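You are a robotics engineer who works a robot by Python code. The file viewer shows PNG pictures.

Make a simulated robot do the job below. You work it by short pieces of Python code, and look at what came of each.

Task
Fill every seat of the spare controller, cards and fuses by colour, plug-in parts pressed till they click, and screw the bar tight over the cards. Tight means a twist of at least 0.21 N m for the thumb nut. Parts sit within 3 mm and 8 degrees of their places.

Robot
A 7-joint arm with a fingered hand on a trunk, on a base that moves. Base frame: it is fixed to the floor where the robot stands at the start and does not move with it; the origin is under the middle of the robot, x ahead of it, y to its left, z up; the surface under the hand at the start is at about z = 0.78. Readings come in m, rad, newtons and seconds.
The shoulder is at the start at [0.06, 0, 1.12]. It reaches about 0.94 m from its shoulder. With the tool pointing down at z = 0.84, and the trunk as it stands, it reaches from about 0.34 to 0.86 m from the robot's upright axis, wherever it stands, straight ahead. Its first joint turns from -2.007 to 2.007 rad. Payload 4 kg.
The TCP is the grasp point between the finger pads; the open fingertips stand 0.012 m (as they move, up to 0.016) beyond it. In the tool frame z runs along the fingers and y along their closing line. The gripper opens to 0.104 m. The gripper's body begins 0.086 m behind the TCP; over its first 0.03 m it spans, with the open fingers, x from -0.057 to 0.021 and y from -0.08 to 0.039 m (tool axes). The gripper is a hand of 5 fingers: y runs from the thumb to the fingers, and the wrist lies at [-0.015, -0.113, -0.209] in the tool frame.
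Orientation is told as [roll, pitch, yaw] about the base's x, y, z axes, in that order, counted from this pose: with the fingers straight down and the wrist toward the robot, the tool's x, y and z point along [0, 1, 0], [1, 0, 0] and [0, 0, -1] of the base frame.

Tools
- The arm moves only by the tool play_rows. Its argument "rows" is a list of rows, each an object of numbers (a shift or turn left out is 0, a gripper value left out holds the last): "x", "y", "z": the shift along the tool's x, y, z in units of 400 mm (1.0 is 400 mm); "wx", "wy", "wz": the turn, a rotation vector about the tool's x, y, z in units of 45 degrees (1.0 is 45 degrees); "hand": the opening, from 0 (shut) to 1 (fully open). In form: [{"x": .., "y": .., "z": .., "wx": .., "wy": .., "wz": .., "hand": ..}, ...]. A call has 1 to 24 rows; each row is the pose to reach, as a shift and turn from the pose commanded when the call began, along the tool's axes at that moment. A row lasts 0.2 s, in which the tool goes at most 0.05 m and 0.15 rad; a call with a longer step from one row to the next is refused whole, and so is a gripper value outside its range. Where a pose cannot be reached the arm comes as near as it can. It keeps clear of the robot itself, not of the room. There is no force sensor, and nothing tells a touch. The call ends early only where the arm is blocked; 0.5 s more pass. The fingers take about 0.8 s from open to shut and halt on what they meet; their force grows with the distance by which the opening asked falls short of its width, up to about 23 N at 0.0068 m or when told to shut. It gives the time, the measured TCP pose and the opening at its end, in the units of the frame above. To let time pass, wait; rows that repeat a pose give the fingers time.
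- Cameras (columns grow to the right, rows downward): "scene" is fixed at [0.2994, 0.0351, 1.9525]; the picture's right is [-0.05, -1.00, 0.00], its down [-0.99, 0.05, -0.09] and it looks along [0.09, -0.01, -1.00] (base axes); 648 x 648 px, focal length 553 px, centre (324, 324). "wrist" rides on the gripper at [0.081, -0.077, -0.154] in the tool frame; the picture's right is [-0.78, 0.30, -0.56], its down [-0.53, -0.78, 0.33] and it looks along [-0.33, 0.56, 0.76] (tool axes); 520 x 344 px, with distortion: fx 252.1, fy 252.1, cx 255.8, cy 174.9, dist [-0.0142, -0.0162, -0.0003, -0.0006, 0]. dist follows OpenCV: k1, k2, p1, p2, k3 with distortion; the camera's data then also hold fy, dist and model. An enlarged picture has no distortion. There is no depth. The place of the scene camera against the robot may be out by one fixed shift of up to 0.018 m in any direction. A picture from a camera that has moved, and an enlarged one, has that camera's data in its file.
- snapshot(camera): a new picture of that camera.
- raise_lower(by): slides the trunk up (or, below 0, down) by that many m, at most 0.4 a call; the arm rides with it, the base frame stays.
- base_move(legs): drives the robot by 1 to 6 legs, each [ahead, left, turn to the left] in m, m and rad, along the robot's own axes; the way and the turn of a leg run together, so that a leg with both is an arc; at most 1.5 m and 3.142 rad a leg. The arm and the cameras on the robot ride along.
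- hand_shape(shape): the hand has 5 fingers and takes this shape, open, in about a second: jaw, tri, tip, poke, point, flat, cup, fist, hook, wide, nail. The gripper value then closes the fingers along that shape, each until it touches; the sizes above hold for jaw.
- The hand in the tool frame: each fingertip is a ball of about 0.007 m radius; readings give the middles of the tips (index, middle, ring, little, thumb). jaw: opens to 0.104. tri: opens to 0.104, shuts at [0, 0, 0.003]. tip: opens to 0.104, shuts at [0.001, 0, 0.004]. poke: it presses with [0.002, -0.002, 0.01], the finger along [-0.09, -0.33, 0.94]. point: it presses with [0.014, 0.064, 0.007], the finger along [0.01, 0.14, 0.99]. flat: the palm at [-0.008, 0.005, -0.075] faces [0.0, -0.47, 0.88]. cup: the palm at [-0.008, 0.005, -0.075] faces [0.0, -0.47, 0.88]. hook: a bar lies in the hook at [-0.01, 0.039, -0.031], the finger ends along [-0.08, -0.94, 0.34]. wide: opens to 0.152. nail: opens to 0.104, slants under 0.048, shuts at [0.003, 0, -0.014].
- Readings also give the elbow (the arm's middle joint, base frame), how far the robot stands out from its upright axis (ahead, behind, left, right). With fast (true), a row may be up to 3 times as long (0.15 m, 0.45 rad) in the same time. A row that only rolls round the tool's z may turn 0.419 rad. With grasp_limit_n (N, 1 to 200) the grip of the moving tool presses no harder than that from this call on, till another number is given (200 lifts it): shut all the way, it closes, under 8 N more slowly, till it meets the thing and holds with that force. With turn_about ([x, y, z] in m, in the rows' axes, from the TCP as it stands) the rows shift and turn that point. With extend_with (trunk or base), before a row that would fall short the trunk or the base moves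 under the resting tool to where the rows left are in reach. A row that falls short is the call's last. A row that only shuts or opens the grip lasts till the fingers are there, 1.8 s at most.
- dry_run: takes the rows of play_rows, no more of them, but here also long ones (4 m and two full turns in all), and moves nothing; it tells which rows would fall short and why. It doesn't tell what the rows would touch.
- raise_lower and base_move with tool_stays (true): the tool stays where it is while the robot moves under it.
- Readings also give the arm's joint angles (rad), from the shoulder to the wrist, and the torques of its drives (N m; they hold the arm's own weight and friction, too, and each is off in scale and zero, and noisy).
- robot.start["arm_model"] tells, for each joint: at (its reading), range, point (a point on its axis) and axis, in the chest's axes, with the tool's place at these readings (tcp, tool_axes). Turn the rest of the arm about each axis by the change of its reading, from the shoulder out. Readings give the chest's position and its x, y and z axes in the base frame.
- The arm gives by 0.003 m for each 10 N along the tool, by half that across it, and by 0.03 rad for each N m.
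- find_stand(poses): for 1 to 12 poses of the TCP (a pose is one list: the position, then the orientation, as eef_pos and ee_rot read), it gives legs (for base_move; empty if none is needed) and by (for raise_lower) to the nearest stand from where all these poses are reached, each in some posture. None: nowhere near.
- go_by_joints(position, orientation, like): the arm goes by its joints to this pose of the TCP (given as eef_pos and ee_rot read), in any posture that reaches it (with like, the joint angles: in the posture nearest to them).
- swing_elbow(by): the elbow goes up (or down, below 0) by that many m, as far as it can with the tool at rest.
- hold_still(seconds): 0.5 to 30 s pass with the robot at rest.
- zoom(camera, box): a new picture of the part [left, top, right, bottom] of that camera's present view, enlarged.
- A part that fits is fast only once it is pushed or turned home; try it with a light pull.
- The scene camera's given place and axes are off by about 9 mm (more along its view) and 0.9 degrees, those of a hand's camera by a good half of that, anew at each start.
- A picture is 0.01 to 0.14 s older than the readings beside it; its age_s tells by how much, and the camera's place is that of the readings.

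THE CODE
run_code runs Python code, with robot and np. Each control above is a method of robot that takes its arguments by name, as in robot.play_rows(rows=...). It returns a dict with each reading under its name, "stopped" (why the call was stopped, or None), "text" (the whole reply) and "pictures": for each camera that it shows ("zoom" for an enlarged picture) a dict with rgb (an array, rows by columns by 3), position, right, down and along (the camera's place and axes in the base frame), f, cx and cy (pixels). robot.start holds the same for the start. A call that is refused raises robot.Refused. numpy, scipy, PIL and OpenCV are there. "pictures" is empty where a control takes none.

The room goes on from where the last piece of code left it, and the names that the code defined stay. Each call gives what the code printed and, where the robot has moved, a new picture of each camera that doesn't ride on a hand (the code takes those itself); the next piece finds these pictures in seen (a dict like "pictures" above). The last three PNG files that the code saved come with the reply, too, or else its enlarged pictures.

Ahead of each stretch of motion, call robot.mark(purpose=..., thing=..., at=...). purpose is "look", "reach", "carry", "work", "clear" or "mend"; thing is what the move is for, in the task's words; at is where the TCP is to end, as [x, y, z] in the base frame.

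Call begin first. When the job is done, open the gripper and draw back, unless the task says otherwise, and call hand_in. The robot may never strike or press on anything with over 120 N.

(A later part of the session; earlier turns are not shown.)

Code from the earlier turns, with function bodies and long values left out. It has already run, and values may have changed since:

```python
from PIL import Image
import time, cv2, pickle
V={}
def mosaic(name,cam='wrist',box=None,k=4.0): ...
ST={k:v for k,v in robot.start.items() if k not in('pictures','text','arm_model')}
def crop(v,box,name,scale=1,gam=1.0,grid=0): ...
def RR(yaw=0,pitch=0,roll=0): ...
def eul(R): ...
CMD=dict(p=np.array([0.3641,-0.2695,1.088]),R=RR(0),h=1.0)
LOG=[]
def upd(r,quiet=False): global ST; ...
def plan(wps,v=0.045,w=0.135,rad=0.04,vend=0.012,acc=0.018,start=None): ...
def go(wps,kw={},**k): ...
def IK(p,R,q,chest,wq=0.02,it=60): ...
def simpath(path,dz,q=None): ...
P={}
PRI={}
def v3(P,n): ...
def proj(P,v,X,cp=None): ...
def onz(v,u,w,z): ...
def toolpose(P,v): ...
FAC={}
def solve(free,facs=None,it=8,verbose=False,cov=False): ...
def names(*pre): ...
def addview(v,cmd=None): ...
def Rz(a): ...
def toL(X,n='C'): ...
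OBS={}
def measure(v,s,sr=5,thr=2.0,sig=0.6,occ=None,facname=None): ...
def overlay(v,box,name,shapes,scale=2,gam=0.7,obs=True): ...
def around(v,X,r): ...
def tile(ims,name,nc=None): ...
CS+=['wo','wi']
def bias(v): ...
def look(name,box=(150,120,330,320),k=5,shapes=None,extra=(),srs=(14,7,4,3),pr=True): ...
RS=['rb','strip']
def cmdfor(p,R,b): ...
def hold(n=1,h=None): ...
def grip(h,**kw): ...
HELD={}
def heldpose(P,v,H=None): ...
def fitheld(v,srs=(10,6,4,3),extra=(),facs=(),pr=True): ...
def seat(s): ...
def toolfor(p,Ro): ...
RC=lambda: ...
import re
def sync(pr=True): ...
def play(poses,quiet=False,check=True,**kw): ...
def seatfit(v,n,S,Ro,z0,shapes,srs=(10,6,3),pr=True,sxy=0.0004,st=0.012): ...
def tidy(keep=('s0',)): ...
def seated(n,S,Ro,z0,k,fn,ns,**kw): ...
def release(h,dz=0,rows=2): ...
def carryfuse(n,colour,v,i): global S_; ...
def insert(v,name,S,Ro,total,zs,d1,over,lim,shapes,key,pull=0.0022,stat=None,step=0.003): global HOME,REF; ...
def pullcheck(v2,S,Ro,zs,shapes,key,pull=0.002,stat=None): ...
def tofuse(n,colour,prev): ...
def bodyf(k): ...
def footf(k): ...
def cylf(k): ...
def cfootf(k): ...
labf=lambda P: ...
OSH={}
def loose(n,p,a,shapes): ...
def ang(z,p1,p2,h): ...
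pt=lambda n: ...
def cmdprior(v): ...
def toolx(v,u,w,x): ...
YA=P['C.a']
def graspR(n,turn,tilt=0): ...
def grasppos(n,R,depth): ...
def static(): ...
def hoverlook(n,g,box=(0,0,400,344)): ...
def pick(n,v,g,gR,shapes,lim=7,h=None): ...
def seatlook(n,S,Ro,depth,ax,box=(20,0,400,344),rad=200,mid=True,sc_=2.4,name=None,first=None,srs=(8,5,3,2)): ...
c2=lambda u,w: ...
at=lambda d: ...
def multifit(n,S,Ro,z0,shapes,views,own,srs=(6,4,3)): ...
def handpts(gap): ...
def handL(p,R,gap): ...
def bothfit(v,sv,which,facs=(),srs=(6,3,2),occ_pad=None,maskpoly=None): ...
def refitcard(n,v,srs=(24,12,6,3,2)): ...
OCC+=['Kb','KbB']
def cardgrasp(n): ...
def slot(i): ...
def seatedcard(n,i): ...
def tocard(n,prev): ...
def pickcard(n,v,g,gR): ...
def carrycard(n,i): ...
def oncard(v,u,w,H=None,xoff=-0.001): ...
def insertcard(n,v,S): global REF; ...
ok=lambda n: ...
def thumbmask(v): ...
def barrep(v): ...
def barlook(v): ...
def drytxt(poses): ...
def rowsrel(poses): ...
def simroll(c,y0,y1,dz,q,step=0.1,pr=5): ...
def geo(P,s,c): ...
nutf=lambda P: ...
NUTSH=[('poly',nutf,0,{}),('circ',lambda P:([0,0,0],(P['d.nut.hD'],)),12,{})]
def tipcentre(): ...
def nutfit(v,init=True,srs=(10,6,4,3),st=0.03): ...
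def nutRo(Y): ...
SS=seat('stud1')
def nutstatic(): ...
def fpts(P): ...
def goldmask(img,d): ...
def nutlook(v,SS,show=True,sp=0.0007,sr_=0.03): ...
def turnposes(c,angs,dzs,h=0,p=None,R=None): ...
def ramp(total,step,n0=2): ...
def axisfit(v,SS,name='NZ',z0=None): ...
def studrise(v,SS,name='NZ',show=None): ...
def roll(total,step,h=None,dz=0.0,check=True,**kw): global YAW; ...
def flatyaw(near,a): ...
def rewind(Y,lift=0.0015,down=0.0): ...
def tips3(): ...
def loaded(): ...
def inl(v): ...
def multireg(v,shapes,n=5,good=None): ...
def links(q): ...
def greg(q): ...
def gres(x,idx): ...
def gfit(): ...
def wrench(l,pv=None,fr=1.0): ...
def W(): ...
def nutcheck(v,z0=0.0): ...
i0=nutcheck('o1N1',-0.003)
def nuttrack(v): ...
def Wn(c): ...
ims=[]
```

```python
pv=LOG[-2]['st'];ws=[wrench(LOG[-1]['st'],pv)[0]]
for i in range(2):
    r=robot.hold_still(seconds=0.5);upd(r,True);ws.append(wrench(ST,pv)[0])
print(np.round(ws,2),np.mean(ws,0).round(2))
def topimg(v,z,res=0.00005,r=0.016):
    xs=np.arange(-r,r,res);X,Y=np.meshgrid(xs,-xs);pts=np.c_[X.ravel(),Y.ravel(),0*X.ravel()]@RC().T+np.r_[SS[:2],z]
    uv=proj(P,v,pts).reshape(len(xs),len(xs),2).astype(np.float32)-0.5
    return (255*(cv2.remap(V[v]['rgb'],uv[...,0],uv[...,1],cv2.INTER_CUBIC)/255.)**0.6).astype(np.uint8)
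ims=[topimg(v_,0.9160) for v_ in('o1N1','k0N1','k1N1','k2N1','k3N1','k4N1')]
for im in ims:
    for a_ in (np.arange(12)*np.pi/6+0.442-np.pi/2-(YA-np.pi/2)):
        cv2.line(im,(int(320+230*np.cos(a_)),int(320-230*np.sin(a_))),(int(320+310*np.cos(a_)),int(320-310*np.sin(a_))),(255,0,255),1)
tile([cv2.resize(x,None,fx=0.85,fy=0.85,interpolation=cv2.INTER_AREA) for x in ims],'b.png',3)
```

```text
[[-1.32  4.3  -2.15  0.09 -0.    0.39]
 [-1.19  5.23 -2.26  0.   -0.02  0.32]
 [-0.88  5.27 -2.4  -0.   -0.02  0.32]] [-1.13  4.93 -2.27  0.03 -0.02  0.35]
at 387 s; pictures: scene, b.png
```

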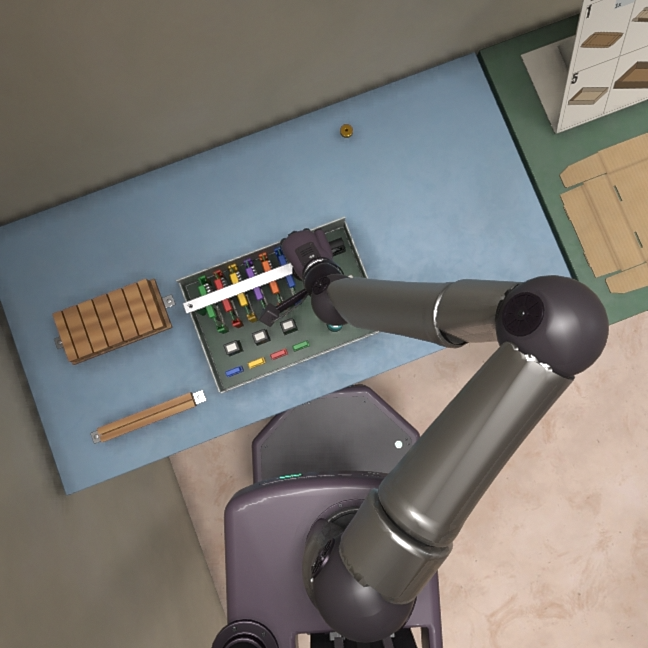

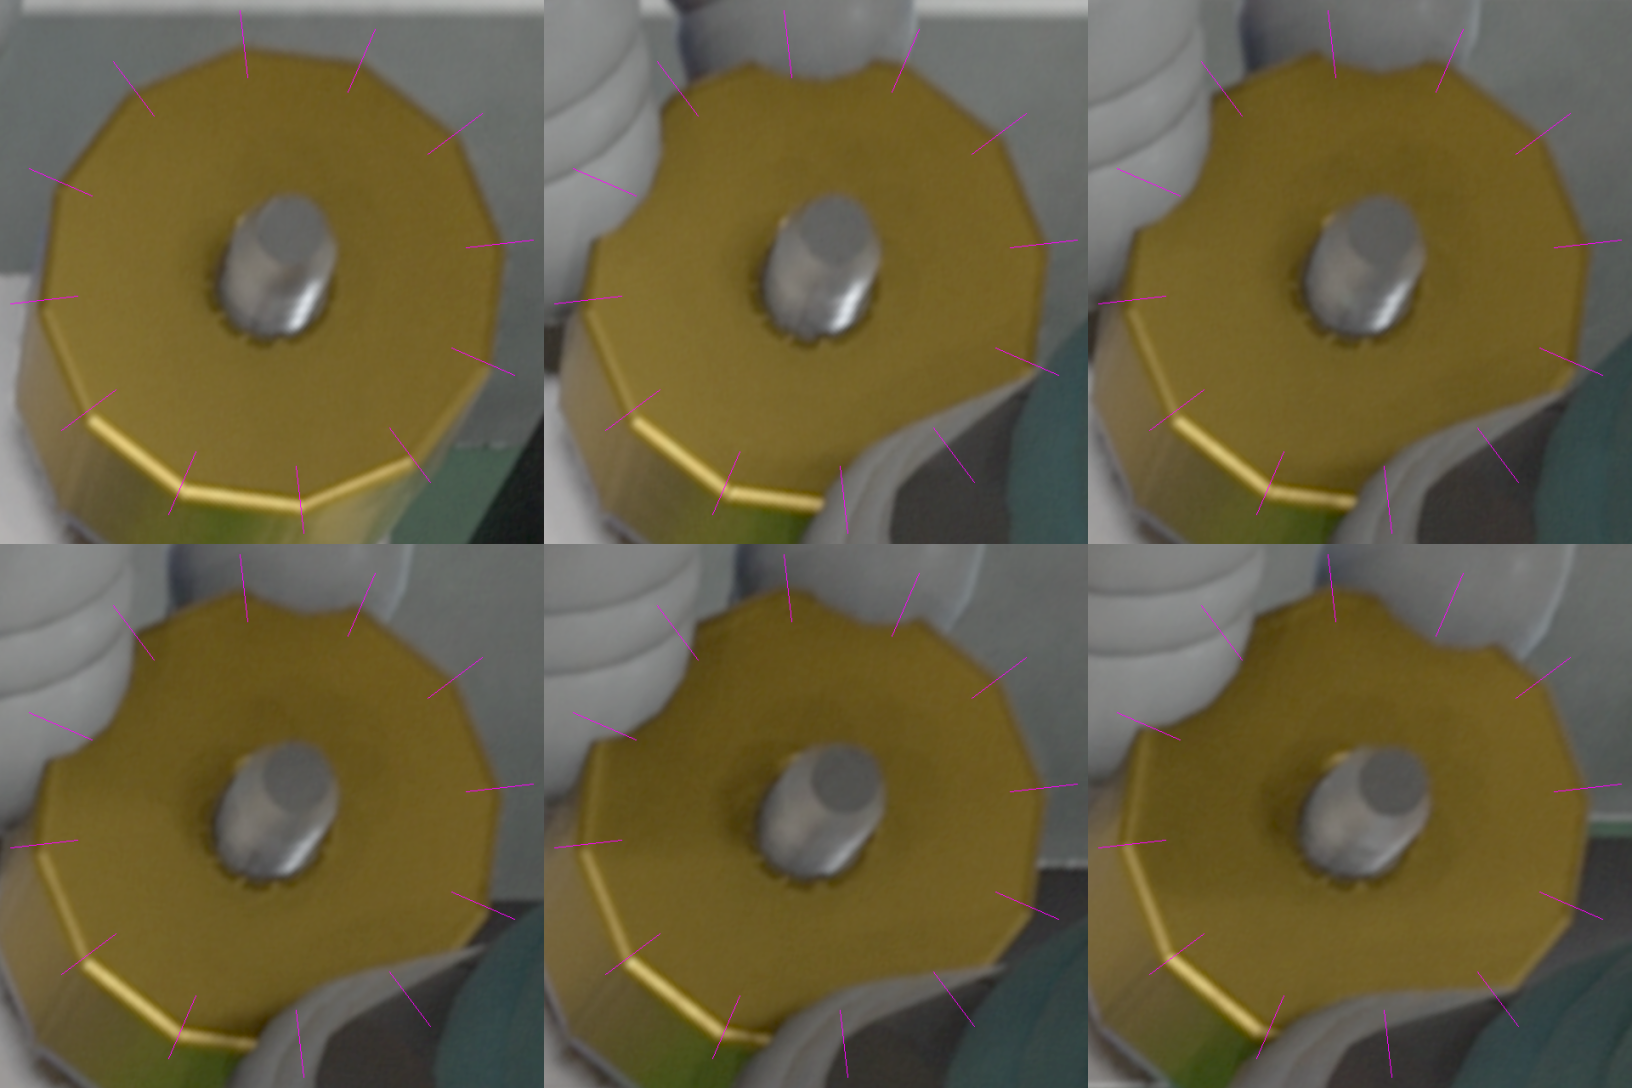

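```python
roll(-0.09,0.05,0.0,check=False);M=Wn(SS);i0=nuttrack('k5N1')
ims=[topimg(v_,0.9160) for v_ in('k3N1','k4N1','k5N1')]
def marks(ims,a0):
    for im in ims:
        for a_ in (np.arange(12)*np.pi/6+a0-YA):
            cv2.line(im,(int(320+230*np.cos(a_)),int(320-230*np.sin(a_))),(int(320+310*np.cos(a_)),int(320-310*np.sin(a_))),(255,0,255),1)
    tile([cv2.resize(x,None,fx=0.85,fy=0.85,interpolation=cv2.INTER_AREA) for x in ims],'b.png',3)
marks(ims,0.442)
```

```text
t 387.9 pos [0.5084, 0.0674, 0.916] rot [0.005, 0.002, 0.312] err mm [-1.5  2.3  0.3] mrad [ 4.  3. 11.] gap 0.0163 stopped None tq [1.94, -17.84, 2.31, -2.7, 0.17, -1.59, 0.16]
wrench [-1.15  4.87 -0.36  0.07 -0.04  0.39] shear 0.5 [[0.0096, 0.0132, 0.0041], [-0.01, 0.0164, 0.0041], [-0.0007, -0.0176, 0.0019]]
twist about stud 0.39
k5N1 n 219 med|r| 0.41 in 0.79 true-cmd mm [-1.23  3.05  0.57] mrad [ 4.2 -0.4 10.4] sd [0.1  0.18 0.05]
nut turn 0.389 (-0.052) sc 24 in tool [-2.43  0.25 -0.02] hand yaw 0.312
at 388 s; pictures: scene, b.png
```

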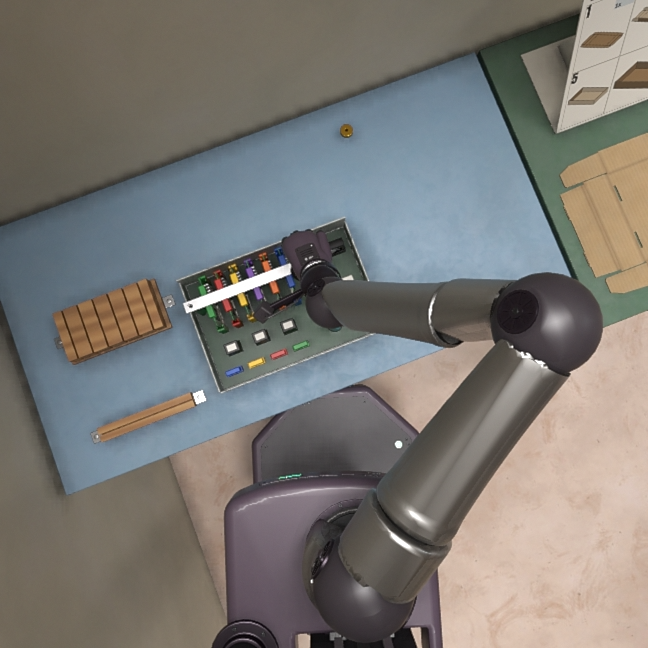

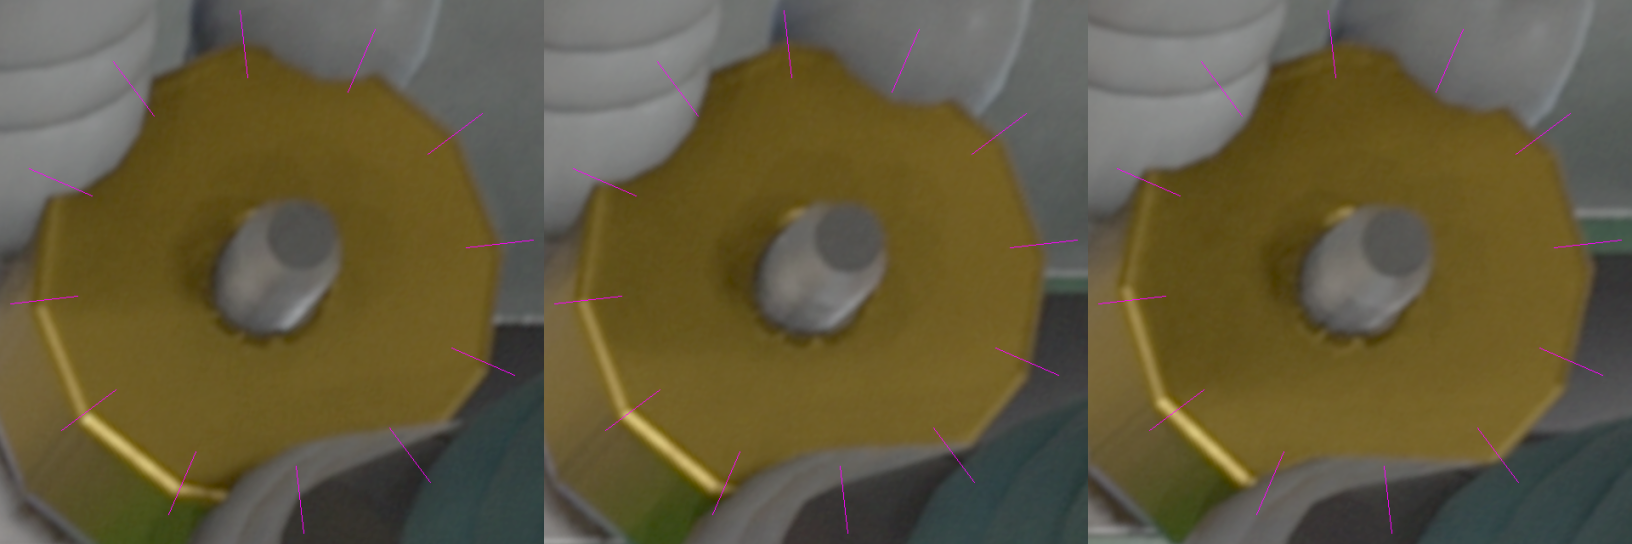

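```python
c=v3(P,'N2.p')
for dz in(0.15,0.05,0.01):
    for y in(-0.4,-0.1):
        q,e1,e2=IK(c,RR(y),ST['joint angles'],[0.005,0,1.12+dz],it=150);print(dz,y,q.round(2),round(e1,4))
q,e1,e2=IK(c+[0,0,0.16],RR(-0.2),ST['joint angles'],[0.005,0,1.27],it=150);print(q.round(2),e1)
mosaic('sN2','scene',[326,111,366,151],6);addview('sN2')
P['N2.p2']=0.794;PRI['N2.p2']=(0.794,0.0001);best=None
for a0 in np.arange(0,np.pi/6,np.pi/24):
    P['N2.a']=a0;PRI['N2.a']=(a0,0.3)
    for sr in(6,4,3):
        for s in OSH['N2']: measure('sN2',s,sr,occ=[])
        solve(names('N2.'),['e:sN2:N2','e:sN2:N2_1'],it=5)
    r=FAC['e:sN2:N2'][0](P)*OBS['e:sN2:N2'][3];sc=np.sum(np.exp(-r**2/2/0.5**2));print(round(sc,1),P['N2.a'],v3(P,'N2.p'))
    if best is None or sc>best[0]: best=(sc,{x:P[x] for x in names('N2.')})
P.update(best[1]);overlay('sN2',(40,40,200,200),'b.png',OSH['N2'],5,0.8,obs=False)
```

```text
0.15 -0.4 [ 0.11  1.91  0.95  0.2   1.62 -0.59 -2.32] 0.0
0.15 -0.1 [-0.02  1.88 -0.78  0.25  0.96  0.45 -0.16] 0.0
0.05 -0.4 [ 0.25  1.6   0.79  0.64  1.61 -0.66 -2.09] 0.0
0.05 -0.1 [-0.13  1.56 -0.63  0.66  1.03  0.44 -0.42] 0.0
0.01 -0.4 [ 0.28  1.52  0.8   0.71  1.62 -0.7  -2.09] 0.0
0.01 -0.1 [-0.14  1.47 -0.63  0.73  1.01  0.47 -0.43] 0.0
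[-0.21  1.46 -0.77  0.77  1.05  0.51 -0.28] 2.5776846797341143e-16
21.3 0.019448141338073932 [ 0.8181 -0.0425  0.794 ]
24.9 0.23057866808778701 [ 0.8183 -0.0425  0.794 ]
25.7 0.25060073992059073 [ 0.8183 -0.0425  0.794 ]
24.8 0.31106509564297535 [ 0.8182 -0.0424  0.794 ]
at 388 s; pictures: b.png
```

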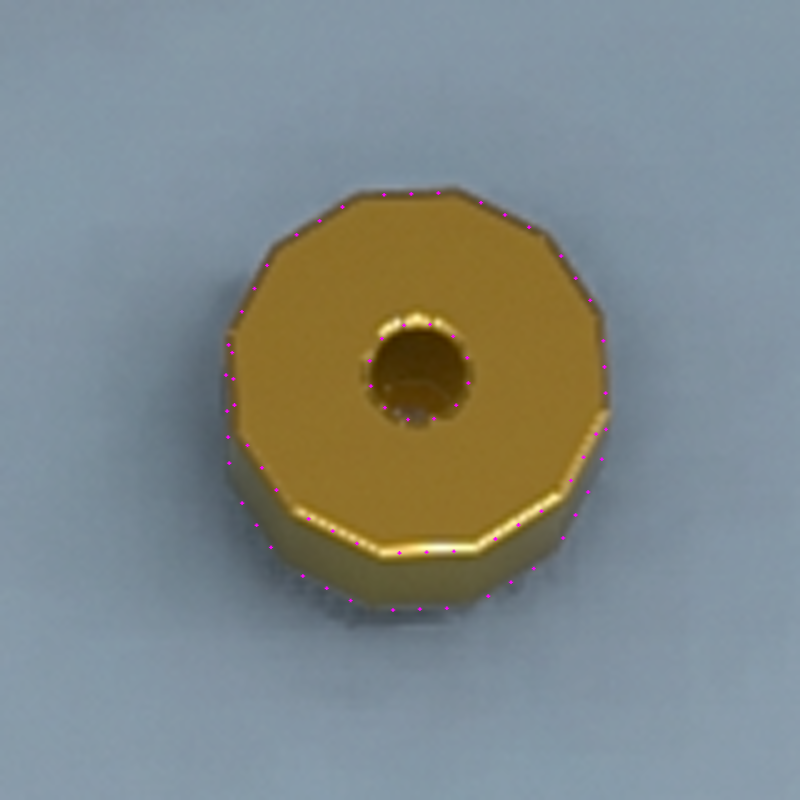

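```python
mosaic('sW','scene',[290,70,400,150],6);addview('sW');im=V['sW']['rgb'].astype(float)
crop('sW',(0,0,660,480),'b.png',1.6,0.7,40)
for x in(100,250,400,550):
    col=im[:,x-3:x+4].mean(1);bl=col[:,2]-col[:,0];y=np.argmax(bl>12);print(x,y,(toL(onz('sW',x,y,0.78))*1000).round(1))
for y in(0,-0.52):
    S=handL(c,RR(y),0.041);print(y,((S[:,1]+S[:,3]).max()*1000).round(1))
```

```text
100 264 [215.1 362.7 780. ]
250 208 [273.3 363.1 780. ]
400 153 [331.7 363.  780. ]
550 98 [390.2 363.  780. ]
0 346.1
-0.52 337.7
at 388 s; pictures: b.png
```

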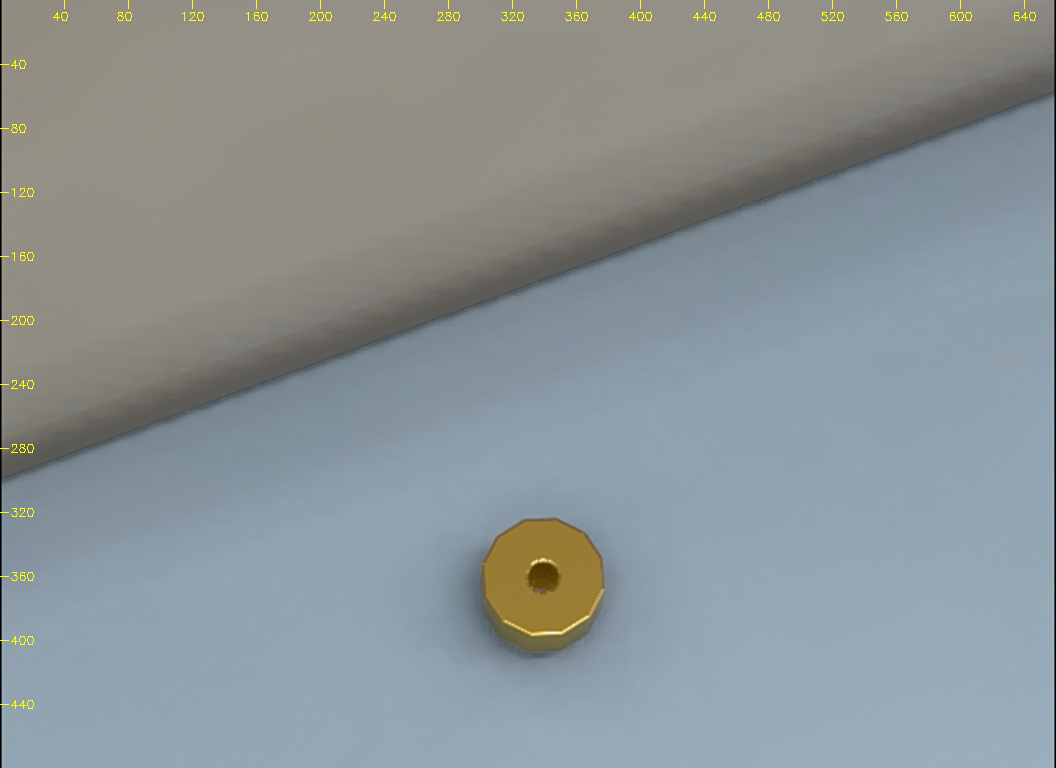

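```python
up=np.r_[CMD['p'][:2],0.95];robot.mark(purpose='clear',thing='thumb nut',at=up.tolist())
play(hold(2,0.42)+plan([(up,CMD['R'].copy(),0.42)],start=(CMD['p'],CMD['R'],0.42),vend=0.02));W()
look('o2N1',(0,0,420,344),4,nutstatic(),pr=False);multireg('o2N1',nutstatic(),2,good=150);axisfit('o2N1',SS,z0=-0.0025);studrise('o2N1',SS)
marks([topimg(v_,0.9160) for v_ in('o1N1','k5N1','o2N1')],0.442)
gR=RR(0.0);g=grasppos('N2',gR,0.0045);hv=g+[0,0,0.021]
robot.mark(purpose='reach',thing='thumb nut',at=g.tolist())
go([(hv+[0,0,0.14],gR,0.40)])
r=robot.raise_lower(by=-0.14);upd(r,True);sync();print(ST['eef_pos'],ST['joint angles'],hv)
v='aN2';look(v,(100,100,400,344),4,None)
overlay(v,around(v,v3(P,'N2.p'),200),'a.png',OSH['N2'],2.6,0.7)
```

```text
t 390.2 pos [0.51, 0.0658, 0.9486] rot [0.004, 0.005, 0.299] err mm [ 0.1  0.7 -1.4] mrad [ 2.  6. -2.] gap 0.0448 stopped None tq [-0.27, -16.2, 4.2, -1.8, -0.23, -0.26, 0.06]
wrench [-0.46 -0.14  0.22  0.02 -0.05  0.01] shear 0.5 [[0.0085, 0.0288, 0.004], [-0.0089, 0.0284, 0.0036], [-0.0007, -0.0304, 0.0013]]
o2N1 n 250 med|r| 0.37 in 0.82 true-cmd mm [ 0.14  0.94 -0.21] mrad [ 2.6  2.  -3.1] sd [0.11 0.21 0.05]
axisfit sc 35.9 n 56 top-stud [-0.78 -0.71 -0.77] turn 0.382 tilt -0.008 -0.001
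stud tip over nut top 3.75 mm (score 23.4)
t 393.5 pos [0.8205, -0.0432, 0.9535] rot [0.0, 0.005, 0.002] err mm [ 2.2 -1.  -1. ] mrad [-0.  5.  2.] gap 0.0406 stopped None tq [-0.44, -25.48, -2.04, -6.49, 0.32, -0.81, 0.02]
sync [ 0.8208 -0.0424  0.8144] [ 0.0002 -0.     -0.0009] moved mm [   2.54   -0.27 -140.1 ] mrad [ 0.2 -0.  -0.9] rms 0.4853800943416735
[0.8219, -0.0433, 0.8151] [-0.077, 1.436, -0.49, 0.717, 0.93, 0.482, -0.562] [ 0.8183 -0.0422  0.8145]
at 396 s; pictures: scene, b.png, a.png
```

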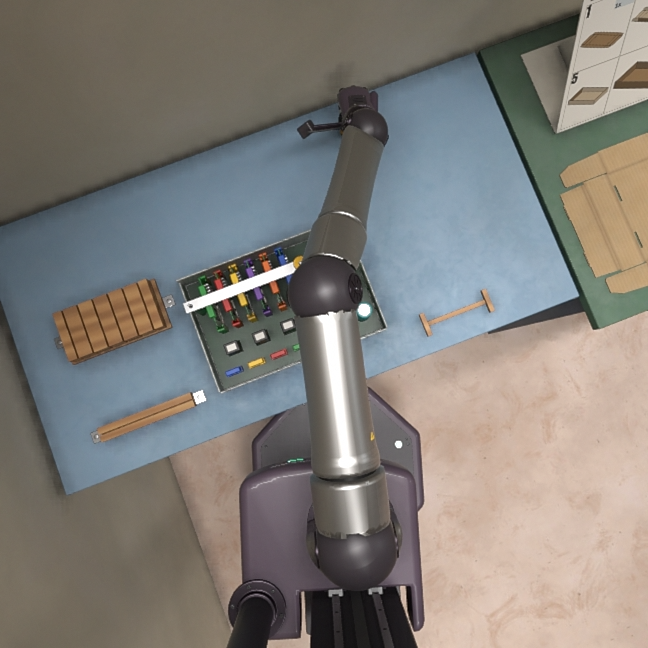

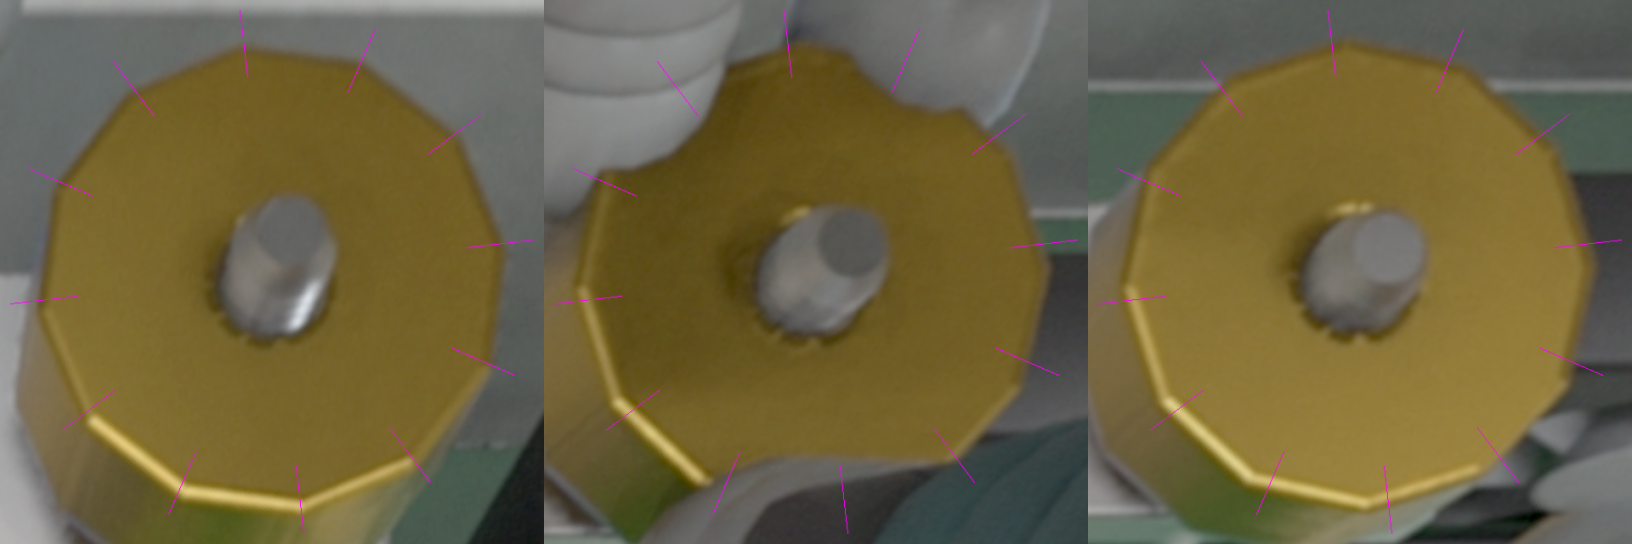

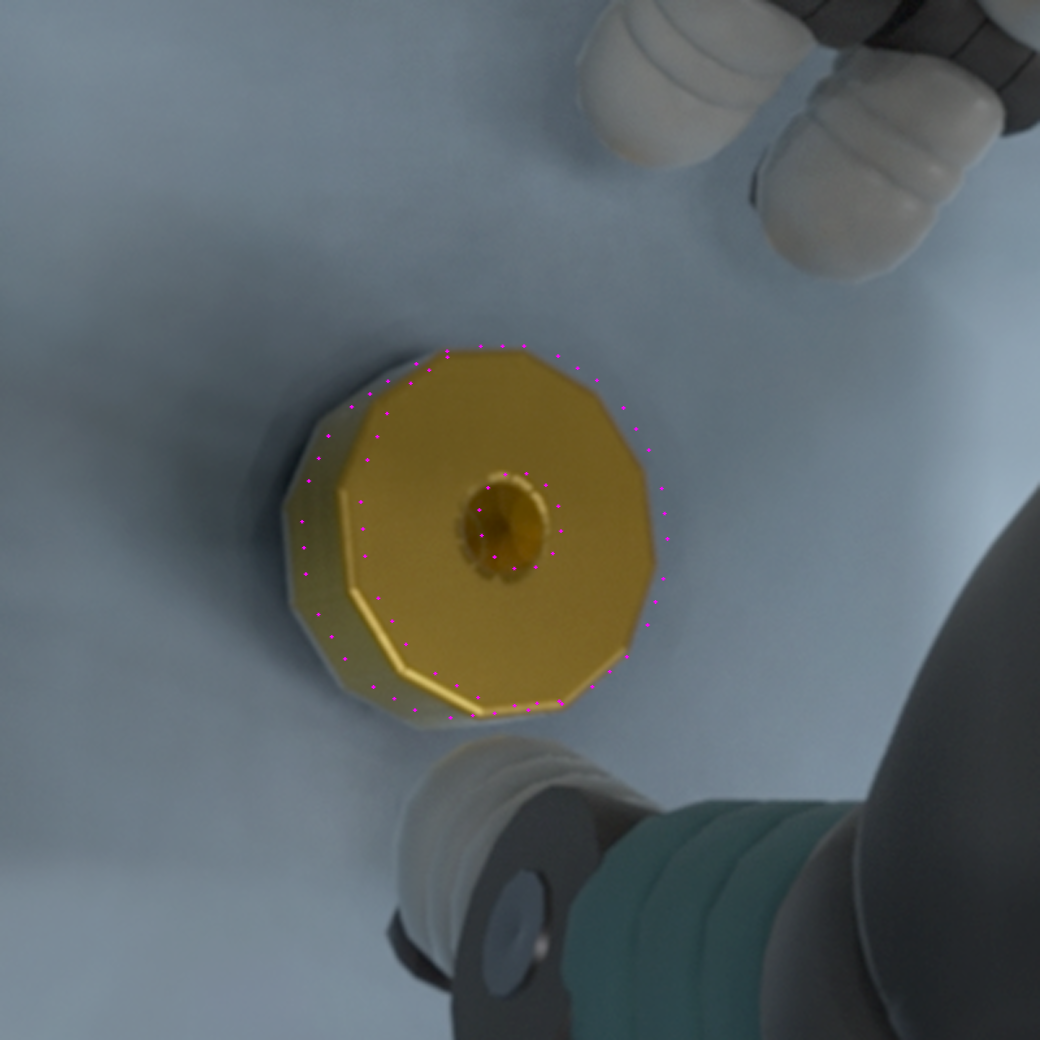

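```python
for sr in(12,7,4,3):
    measure('aN2','N2',sr,occ=[]);sd=solve(['N2.a']+names('aN2.'),['e:aN2:N2','pose:aN2'],it=6,cov=True)
print(P['N2.a'],bias('aN2'),np.median(np.abs(FAC['e:aN2:N2'][0](P)*OBS['e:aN2:N2'][3])))
gR=RR(flatyaw(0,P['N2.a']));g=grasppos('N2',gR,0.0048)+gR@[0,0.0018,0];print(eul(gR),g,cmdfor(g,gR,bias('aN2'))[0]-CMD['p'])
r=pick('N2','aN2',g,gR,NUTSH[:1],8);print(ST['finger_gap'])
for s in OSH['N2']:
    if s in OCC: OCC.remove(s)
v='gN2';look(v,(150,120,330,320),5,None);hs=nutfit(v)
o,R=heldpose(P,v);overlay(v,around(v,o,170),'b.png',hs,3,0.7)
```

```text
0.26467724361562606 (array([ 0.0009, -0.0013, -0.0009]), array([-0.0009,  0.004 ,  0.0007])) 0.17188726084169528
[0.     0.     0.0029] [ 0.8201 -0.0422  0.7932] [-0.0016  0.0015 -0.0203]
t 396.8 pos [0.8186, -0.0423, 0.793] rot [-0.002, -0.004, 0.001] err mm [-0.6 -1.4 -1.1] mrad [-3. -0. -1.] gap 0.0406 stopped None tq [-0.05, -24.87, -2.05, -6.39, 0.32, -0.8, 0.02]
t 398.6 pos [0.8185, -0.0421, 0.7928] rot [-0.002, -0.004, 0.001] err mm [-0.7 -1.2 -1.3] mrad [-3. -0. -1.] gap 0.0198 stopped None tq [-0.18, -25.87, -2.49, -6.66, 0.24, -0.73, 0.1]
tips [0.0094, 0.0172, 0.0039] [-0.0086, 0.0182, 0.0038] [-0.0002, -0.0178, 0.0034]
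0.0198
tipcentre [-0.53  0.95 19.05]
held n 39 med|r| 0.44 in 0.79 p [-0.37  0.76 -1.84] r [ 28. -18. -25.] sd [0.13 0.14 0.27] [ 5.  5. 12.]
at 399 s; pictures: scene, b.png
```

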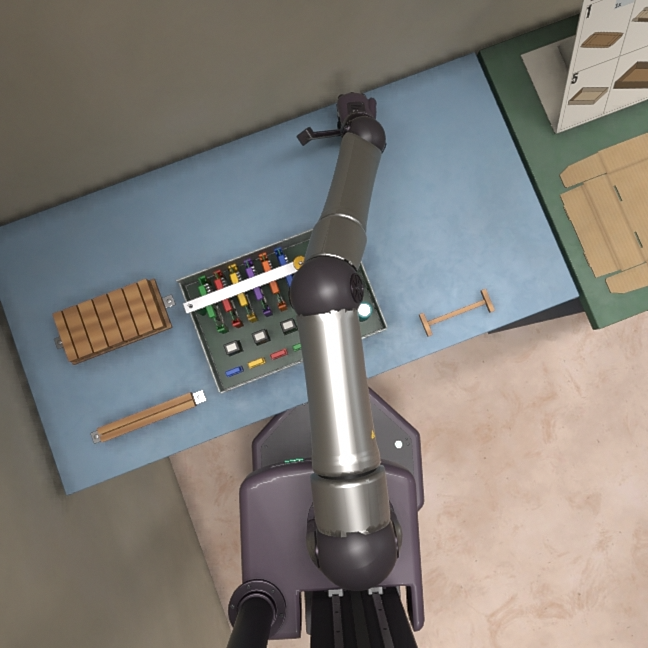

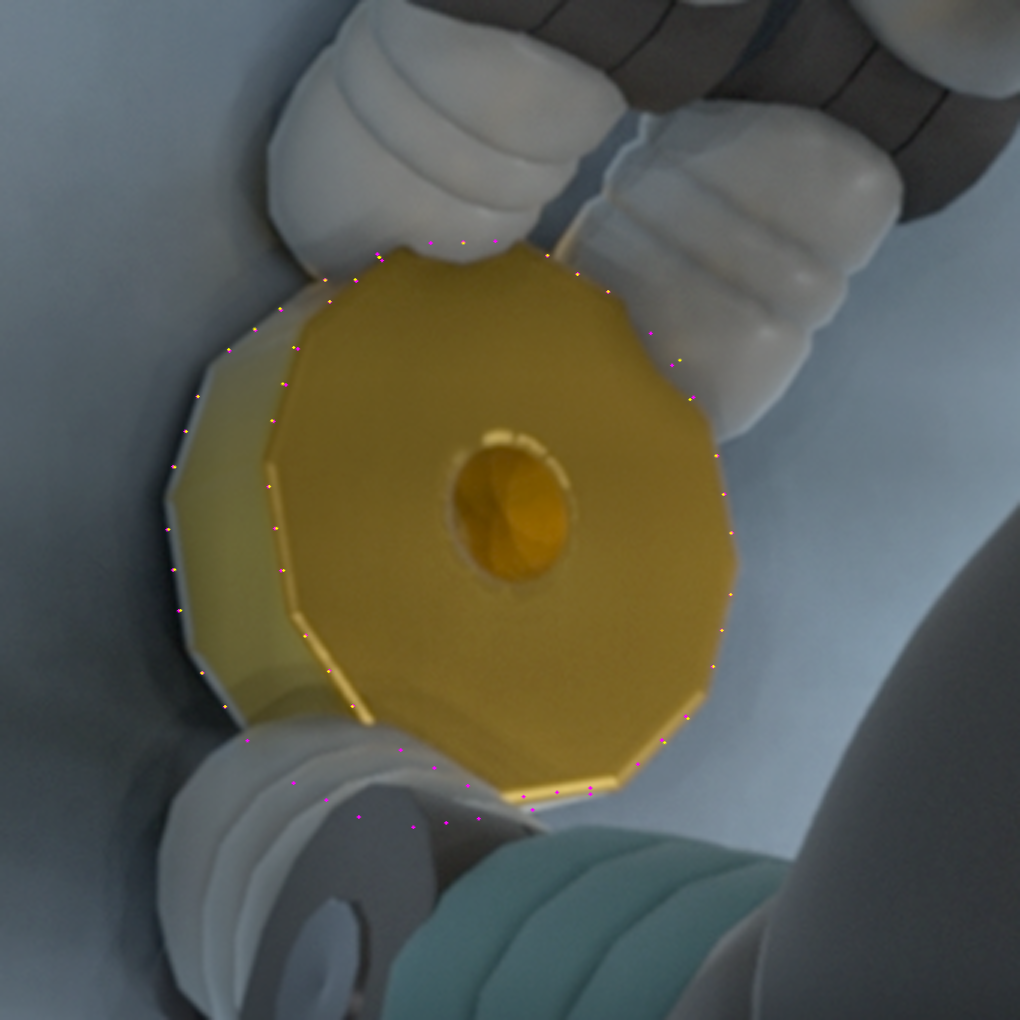

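```python
SS=seat('stud0');pT,RT=toolfor(SS+[0,0,0.0185],nutRo(2.5));print(pT,eul(RT))
robot.mark(purpose='carry',thing='thumb nut',at=(pT-[0,0,0.017]).tolist())
r=robot.raise_lower(by=0.14);upd(r,True);sync();print(ST['eef_pos'],ST['fingertips'])
v='lN2';look(v,(150,120,330,320),5,None);hs=nutfit(v)
pT,RT=toolfor(SS+[0,0,0.0185],nutRo(2.5))
WP=[(np.array([0.70,0.05,0.97]),RR(0.35),0),(np.r_[pT[:2],0.975],RT,0),(pT,RT,0,0.015)];ps=plan(WP,rad=0.04);print(len(ps))
sub=ps[2::4]+[ps[-1]]+[(pT-[0,0,0.018],Rz(-t)@RT) for t in np.arange(0,6.7,0.55)]
print(len(sub),drytxt(sub)[:500]);simpath([(x[0],x[1]) for x in sub[::2]],0.15)
```

```text
[0.4413 0.274  0.9351] [ 0.0183 -0.0278  2.4749]
sync [ 0.8194 -0.0411  0.9343] [ 0.0003 -0.0039  0.0019] moved mm [  0.22  -0.23 140.22] mrad [-0.6  0.1 -0.3] rms 0.34939338786555796
[0.8205, -0.0428, 0.9339] [[0.0094, 0.0172, 0.0039], [-0.0086, 0.0182, 0.0038], [-0.0252, -0.0047, -0.0649], [-0.037, -0.0057, -0.0705], [-0.0002, -0.0178, 0.0034]]
tipcentre [-0.53  0.95 19.05]
held n 39 med|r| 0.60 in 0.74 p [-0.68  1.23 -1.18] r [ 40.  -7. -15.] sd [0.14 0.15 0.28] [ 6.  6. 13.]
23
20 every row is in reach
fingertips at the last pose, as now bent (base frame): [[0.424, 0.283, 0.915], [0.439, 0.293, 0.914], [0.467, 0.281, 0.982], [0.478, 0.287, 0.987], [0.452, 0.259, 0.914]]
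[0.74 0.02 0.96] [-0.03  1.16 -0.12  1.18  0.99  0.29 -1.11] margin 1.14 err 0.000 0.000 elbow [0.38 0.01 1.41]
[0.59 0.15 0.97] [ 0.17  1.05  0.34  1.46  0.66  0.58 -1.84] margin 1.16 err 0.000 0.000 elbow [ 0.36 -0.05  1.45]
[0.46 0.26 0.97] [-0.02  1.13  0.53  1.39  0.16  1.01 -2.11] margin 0.90 err 0.000 0.000 elbow [0.38 0.01 1.42]
[0.44 0.27 0.94] [-0.03  1.26  0.62  1.34 -0.02  1.02 -2.09] margin 0.91 err 0.000 0.000 elbow [0.39 0.01 1.38]
[0.44 0.27 0.92] [ 0.12  1.24  0.67  1.58  0.08  0.56 -1.82] margin 1.08 err 0.000 0.000 elbow [ 0.39 -0.04  1.38]
[0.44 0.27 0.92] [ 0.19  1.25  0.79  1.97  0.45 -0.51 -1.36] margin 0.68 err 0.000 0.000 elbow [ 0.39 -0.06  1.38]
[0.44 0.27 0.92] [-0.12  1.32  0.87  1.87  1.05 -1.29 -0.7 ] margin 0.71 err 0.000 0.000 elbow [0.4  0.04 1.36]
[0.44 0.27 0.92] [-0.37  1.35  0.77  1.39  1.85 -1.53 -0.22] margin 0.48 err 0.000 0.000 elbow [0.38 0.12 1.35]
[0.44 0.27 0.92] [-0.24  1.51  0.92  1.03  2.28 -1.69  0.41] margin 0.31 err 0.000 0.000 elbow [0.4  0.08 1.29]
[0.44 0.27 0.92] [ 0.16  1.68  1.27  1.22  2.27 -1.37  1.32] margin 0.59 err 0.000 0.000 elbow [ 0.4  -0.05  1.23]
at 401 s; pictures: scene, 2871_zoom.png, 2872_zoom.png, 2873_zoom.png
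```

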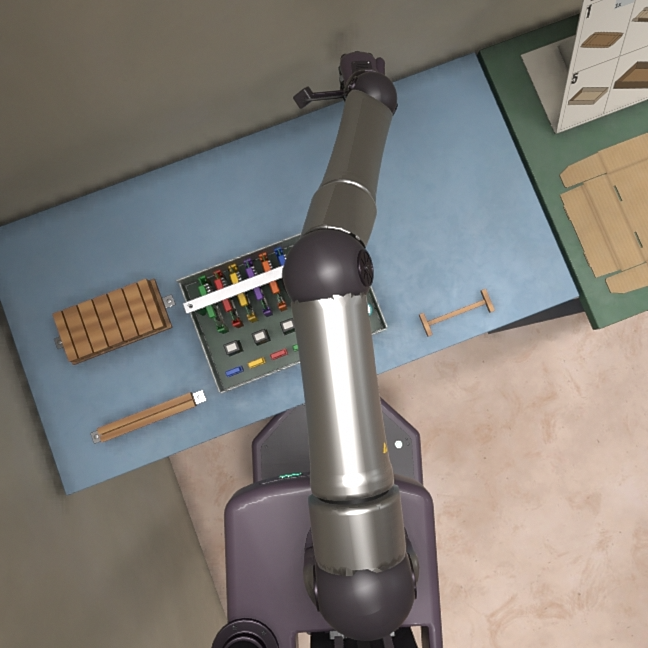

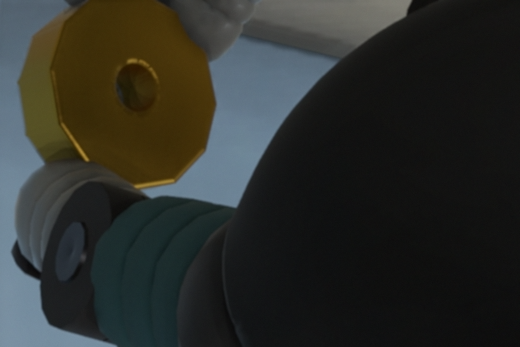

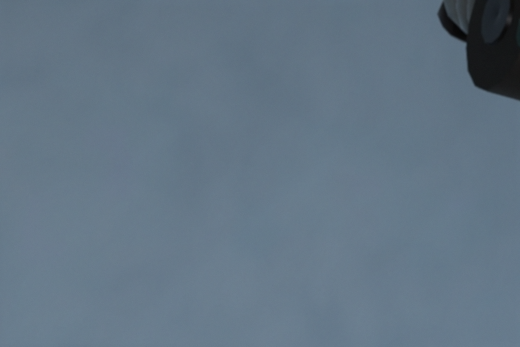

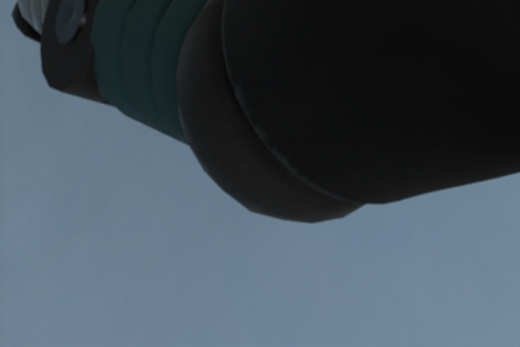

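```python
def nutstatic(): return [s for s in CS if s not in('stud0','stud1')]+['BZ']+RS
play(ps)
def nutlook(v,SS,show=True,sp=0.0007,sr_=0.03,init=False):
    k=HELD['k'];look(v,(0,0,420,344),4,nutstatic(),pr=False);multireg(v,nutstatic(),3)
    for x in list(FAC):
        if re.match(r'e:\w+:'+k,x): FAC.pop(x)
    if init:
        c=tipcentre();print('tipcentre',(c*1000).round(2));P[k+'.p0'],P[k+'.p1']=c[:2]
    for a_ in'012': PRI[k+'.p'+a_]=(P[k+'.p'+a_],sp);PRI[k+'.r'+a_]=(P[k+'.r'+a_],sr_ if a_!='2' else 0.1)
    hs=fitheld(v,srs=(12,8,5,3),pr=True);o,R=heldpose(P,v)
    c=proj(P,'s0',o[None])[0];q=V['s0'];c=(c-[q['cx'],q['cy']])*553.38/q['f']+324
    sv='s'+v;mosaic(sv,'scene',[int(c[0])-20,int(c[1])-20,int(c[0])+20,int(c[1])+20],6);addview(sv);V[sv]['mask']=goldmask(V[sv]['rgb'],3)
    if (~V[sv]['mask']).sum()>400:
        try: hs=bothfit(v,sv,[0],srs=(6,4,3,2))
        except Exception as e: print('no scene',e)
    o,R=heldpose(P,v);ax=R[:,2];print('top-stud',((toL(o)-toL(SS))*1000).round(2),'foot',((toL(o-0.014*ax)-toL(SS))*1000).round(2),'axis mrad',(RC().T@ax*1000)[:2].round(0),'nut yaw %.3f'%np.arctan2(R[1,0],R[0,0]),ST['fingertips'][0],ST['fingertips'][1],ST['fingertips'][4])
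    if show: overlay(v,around(v,o-[0,0,0.005],170),'b.png',hs+['stud0','stud1'],2.8,0.6);overlay(sv,(20,20,220,220),'a.png',hs,4,0.7)
    tidy();return o,R
o,R=nutlook('hN2',SS,init=True,sr_=0.06);overlay('hN2',(0,0,1680,1376),'c.png',nutstatic(),0.75)
```

```text
t 406.0 pos [0.443, 0.2742, 0.937] rot [0.011, -0.042, 2.483] err mm [1.5 0.8 1.3] mrad [-2.  4. -1.] gap 0.0191 stopped None tq [-0.44, -19.99, 3.17, -3.66, 0.59, 0.57, 0.02]
hN2 n 207 med|r| 0.36 in 0.72 true-cmd mm [-0.37  1.11  1.06] mrad [-1.9  5.7 -3.2] sd [0.09 0.12 0.1 ]
tipcentre [-1.96  0.61 18.8 ]
held n 36 med|r| 0.33 in 0.97 p [-1.54  1.04 -0.81] r [ 21.  22. -30.] sd [0.14 0.15 0.3 ] [ 7.  5. 16.]
both n 32 med 0.37/0.33 in 0.84/0.94 p [-1.72  1.2  -0.48] r [ 17.  19. -37.] sd [0.05 0.05 0.11] [ 6.  4. 13.]
top-stud [-1.75  0.86 18.84] foot [-1.81  0.31  4.86] axis mrad [ 4. 40.] nut yaw 1.210 [0.0084, 0.0163, 0.0032] [-0.0086, 0.0182, 0.0038] [-0.0002, -0.0178, 0.0034]
at 406 s; pictures: scene, b.png, a.png, c.png
```

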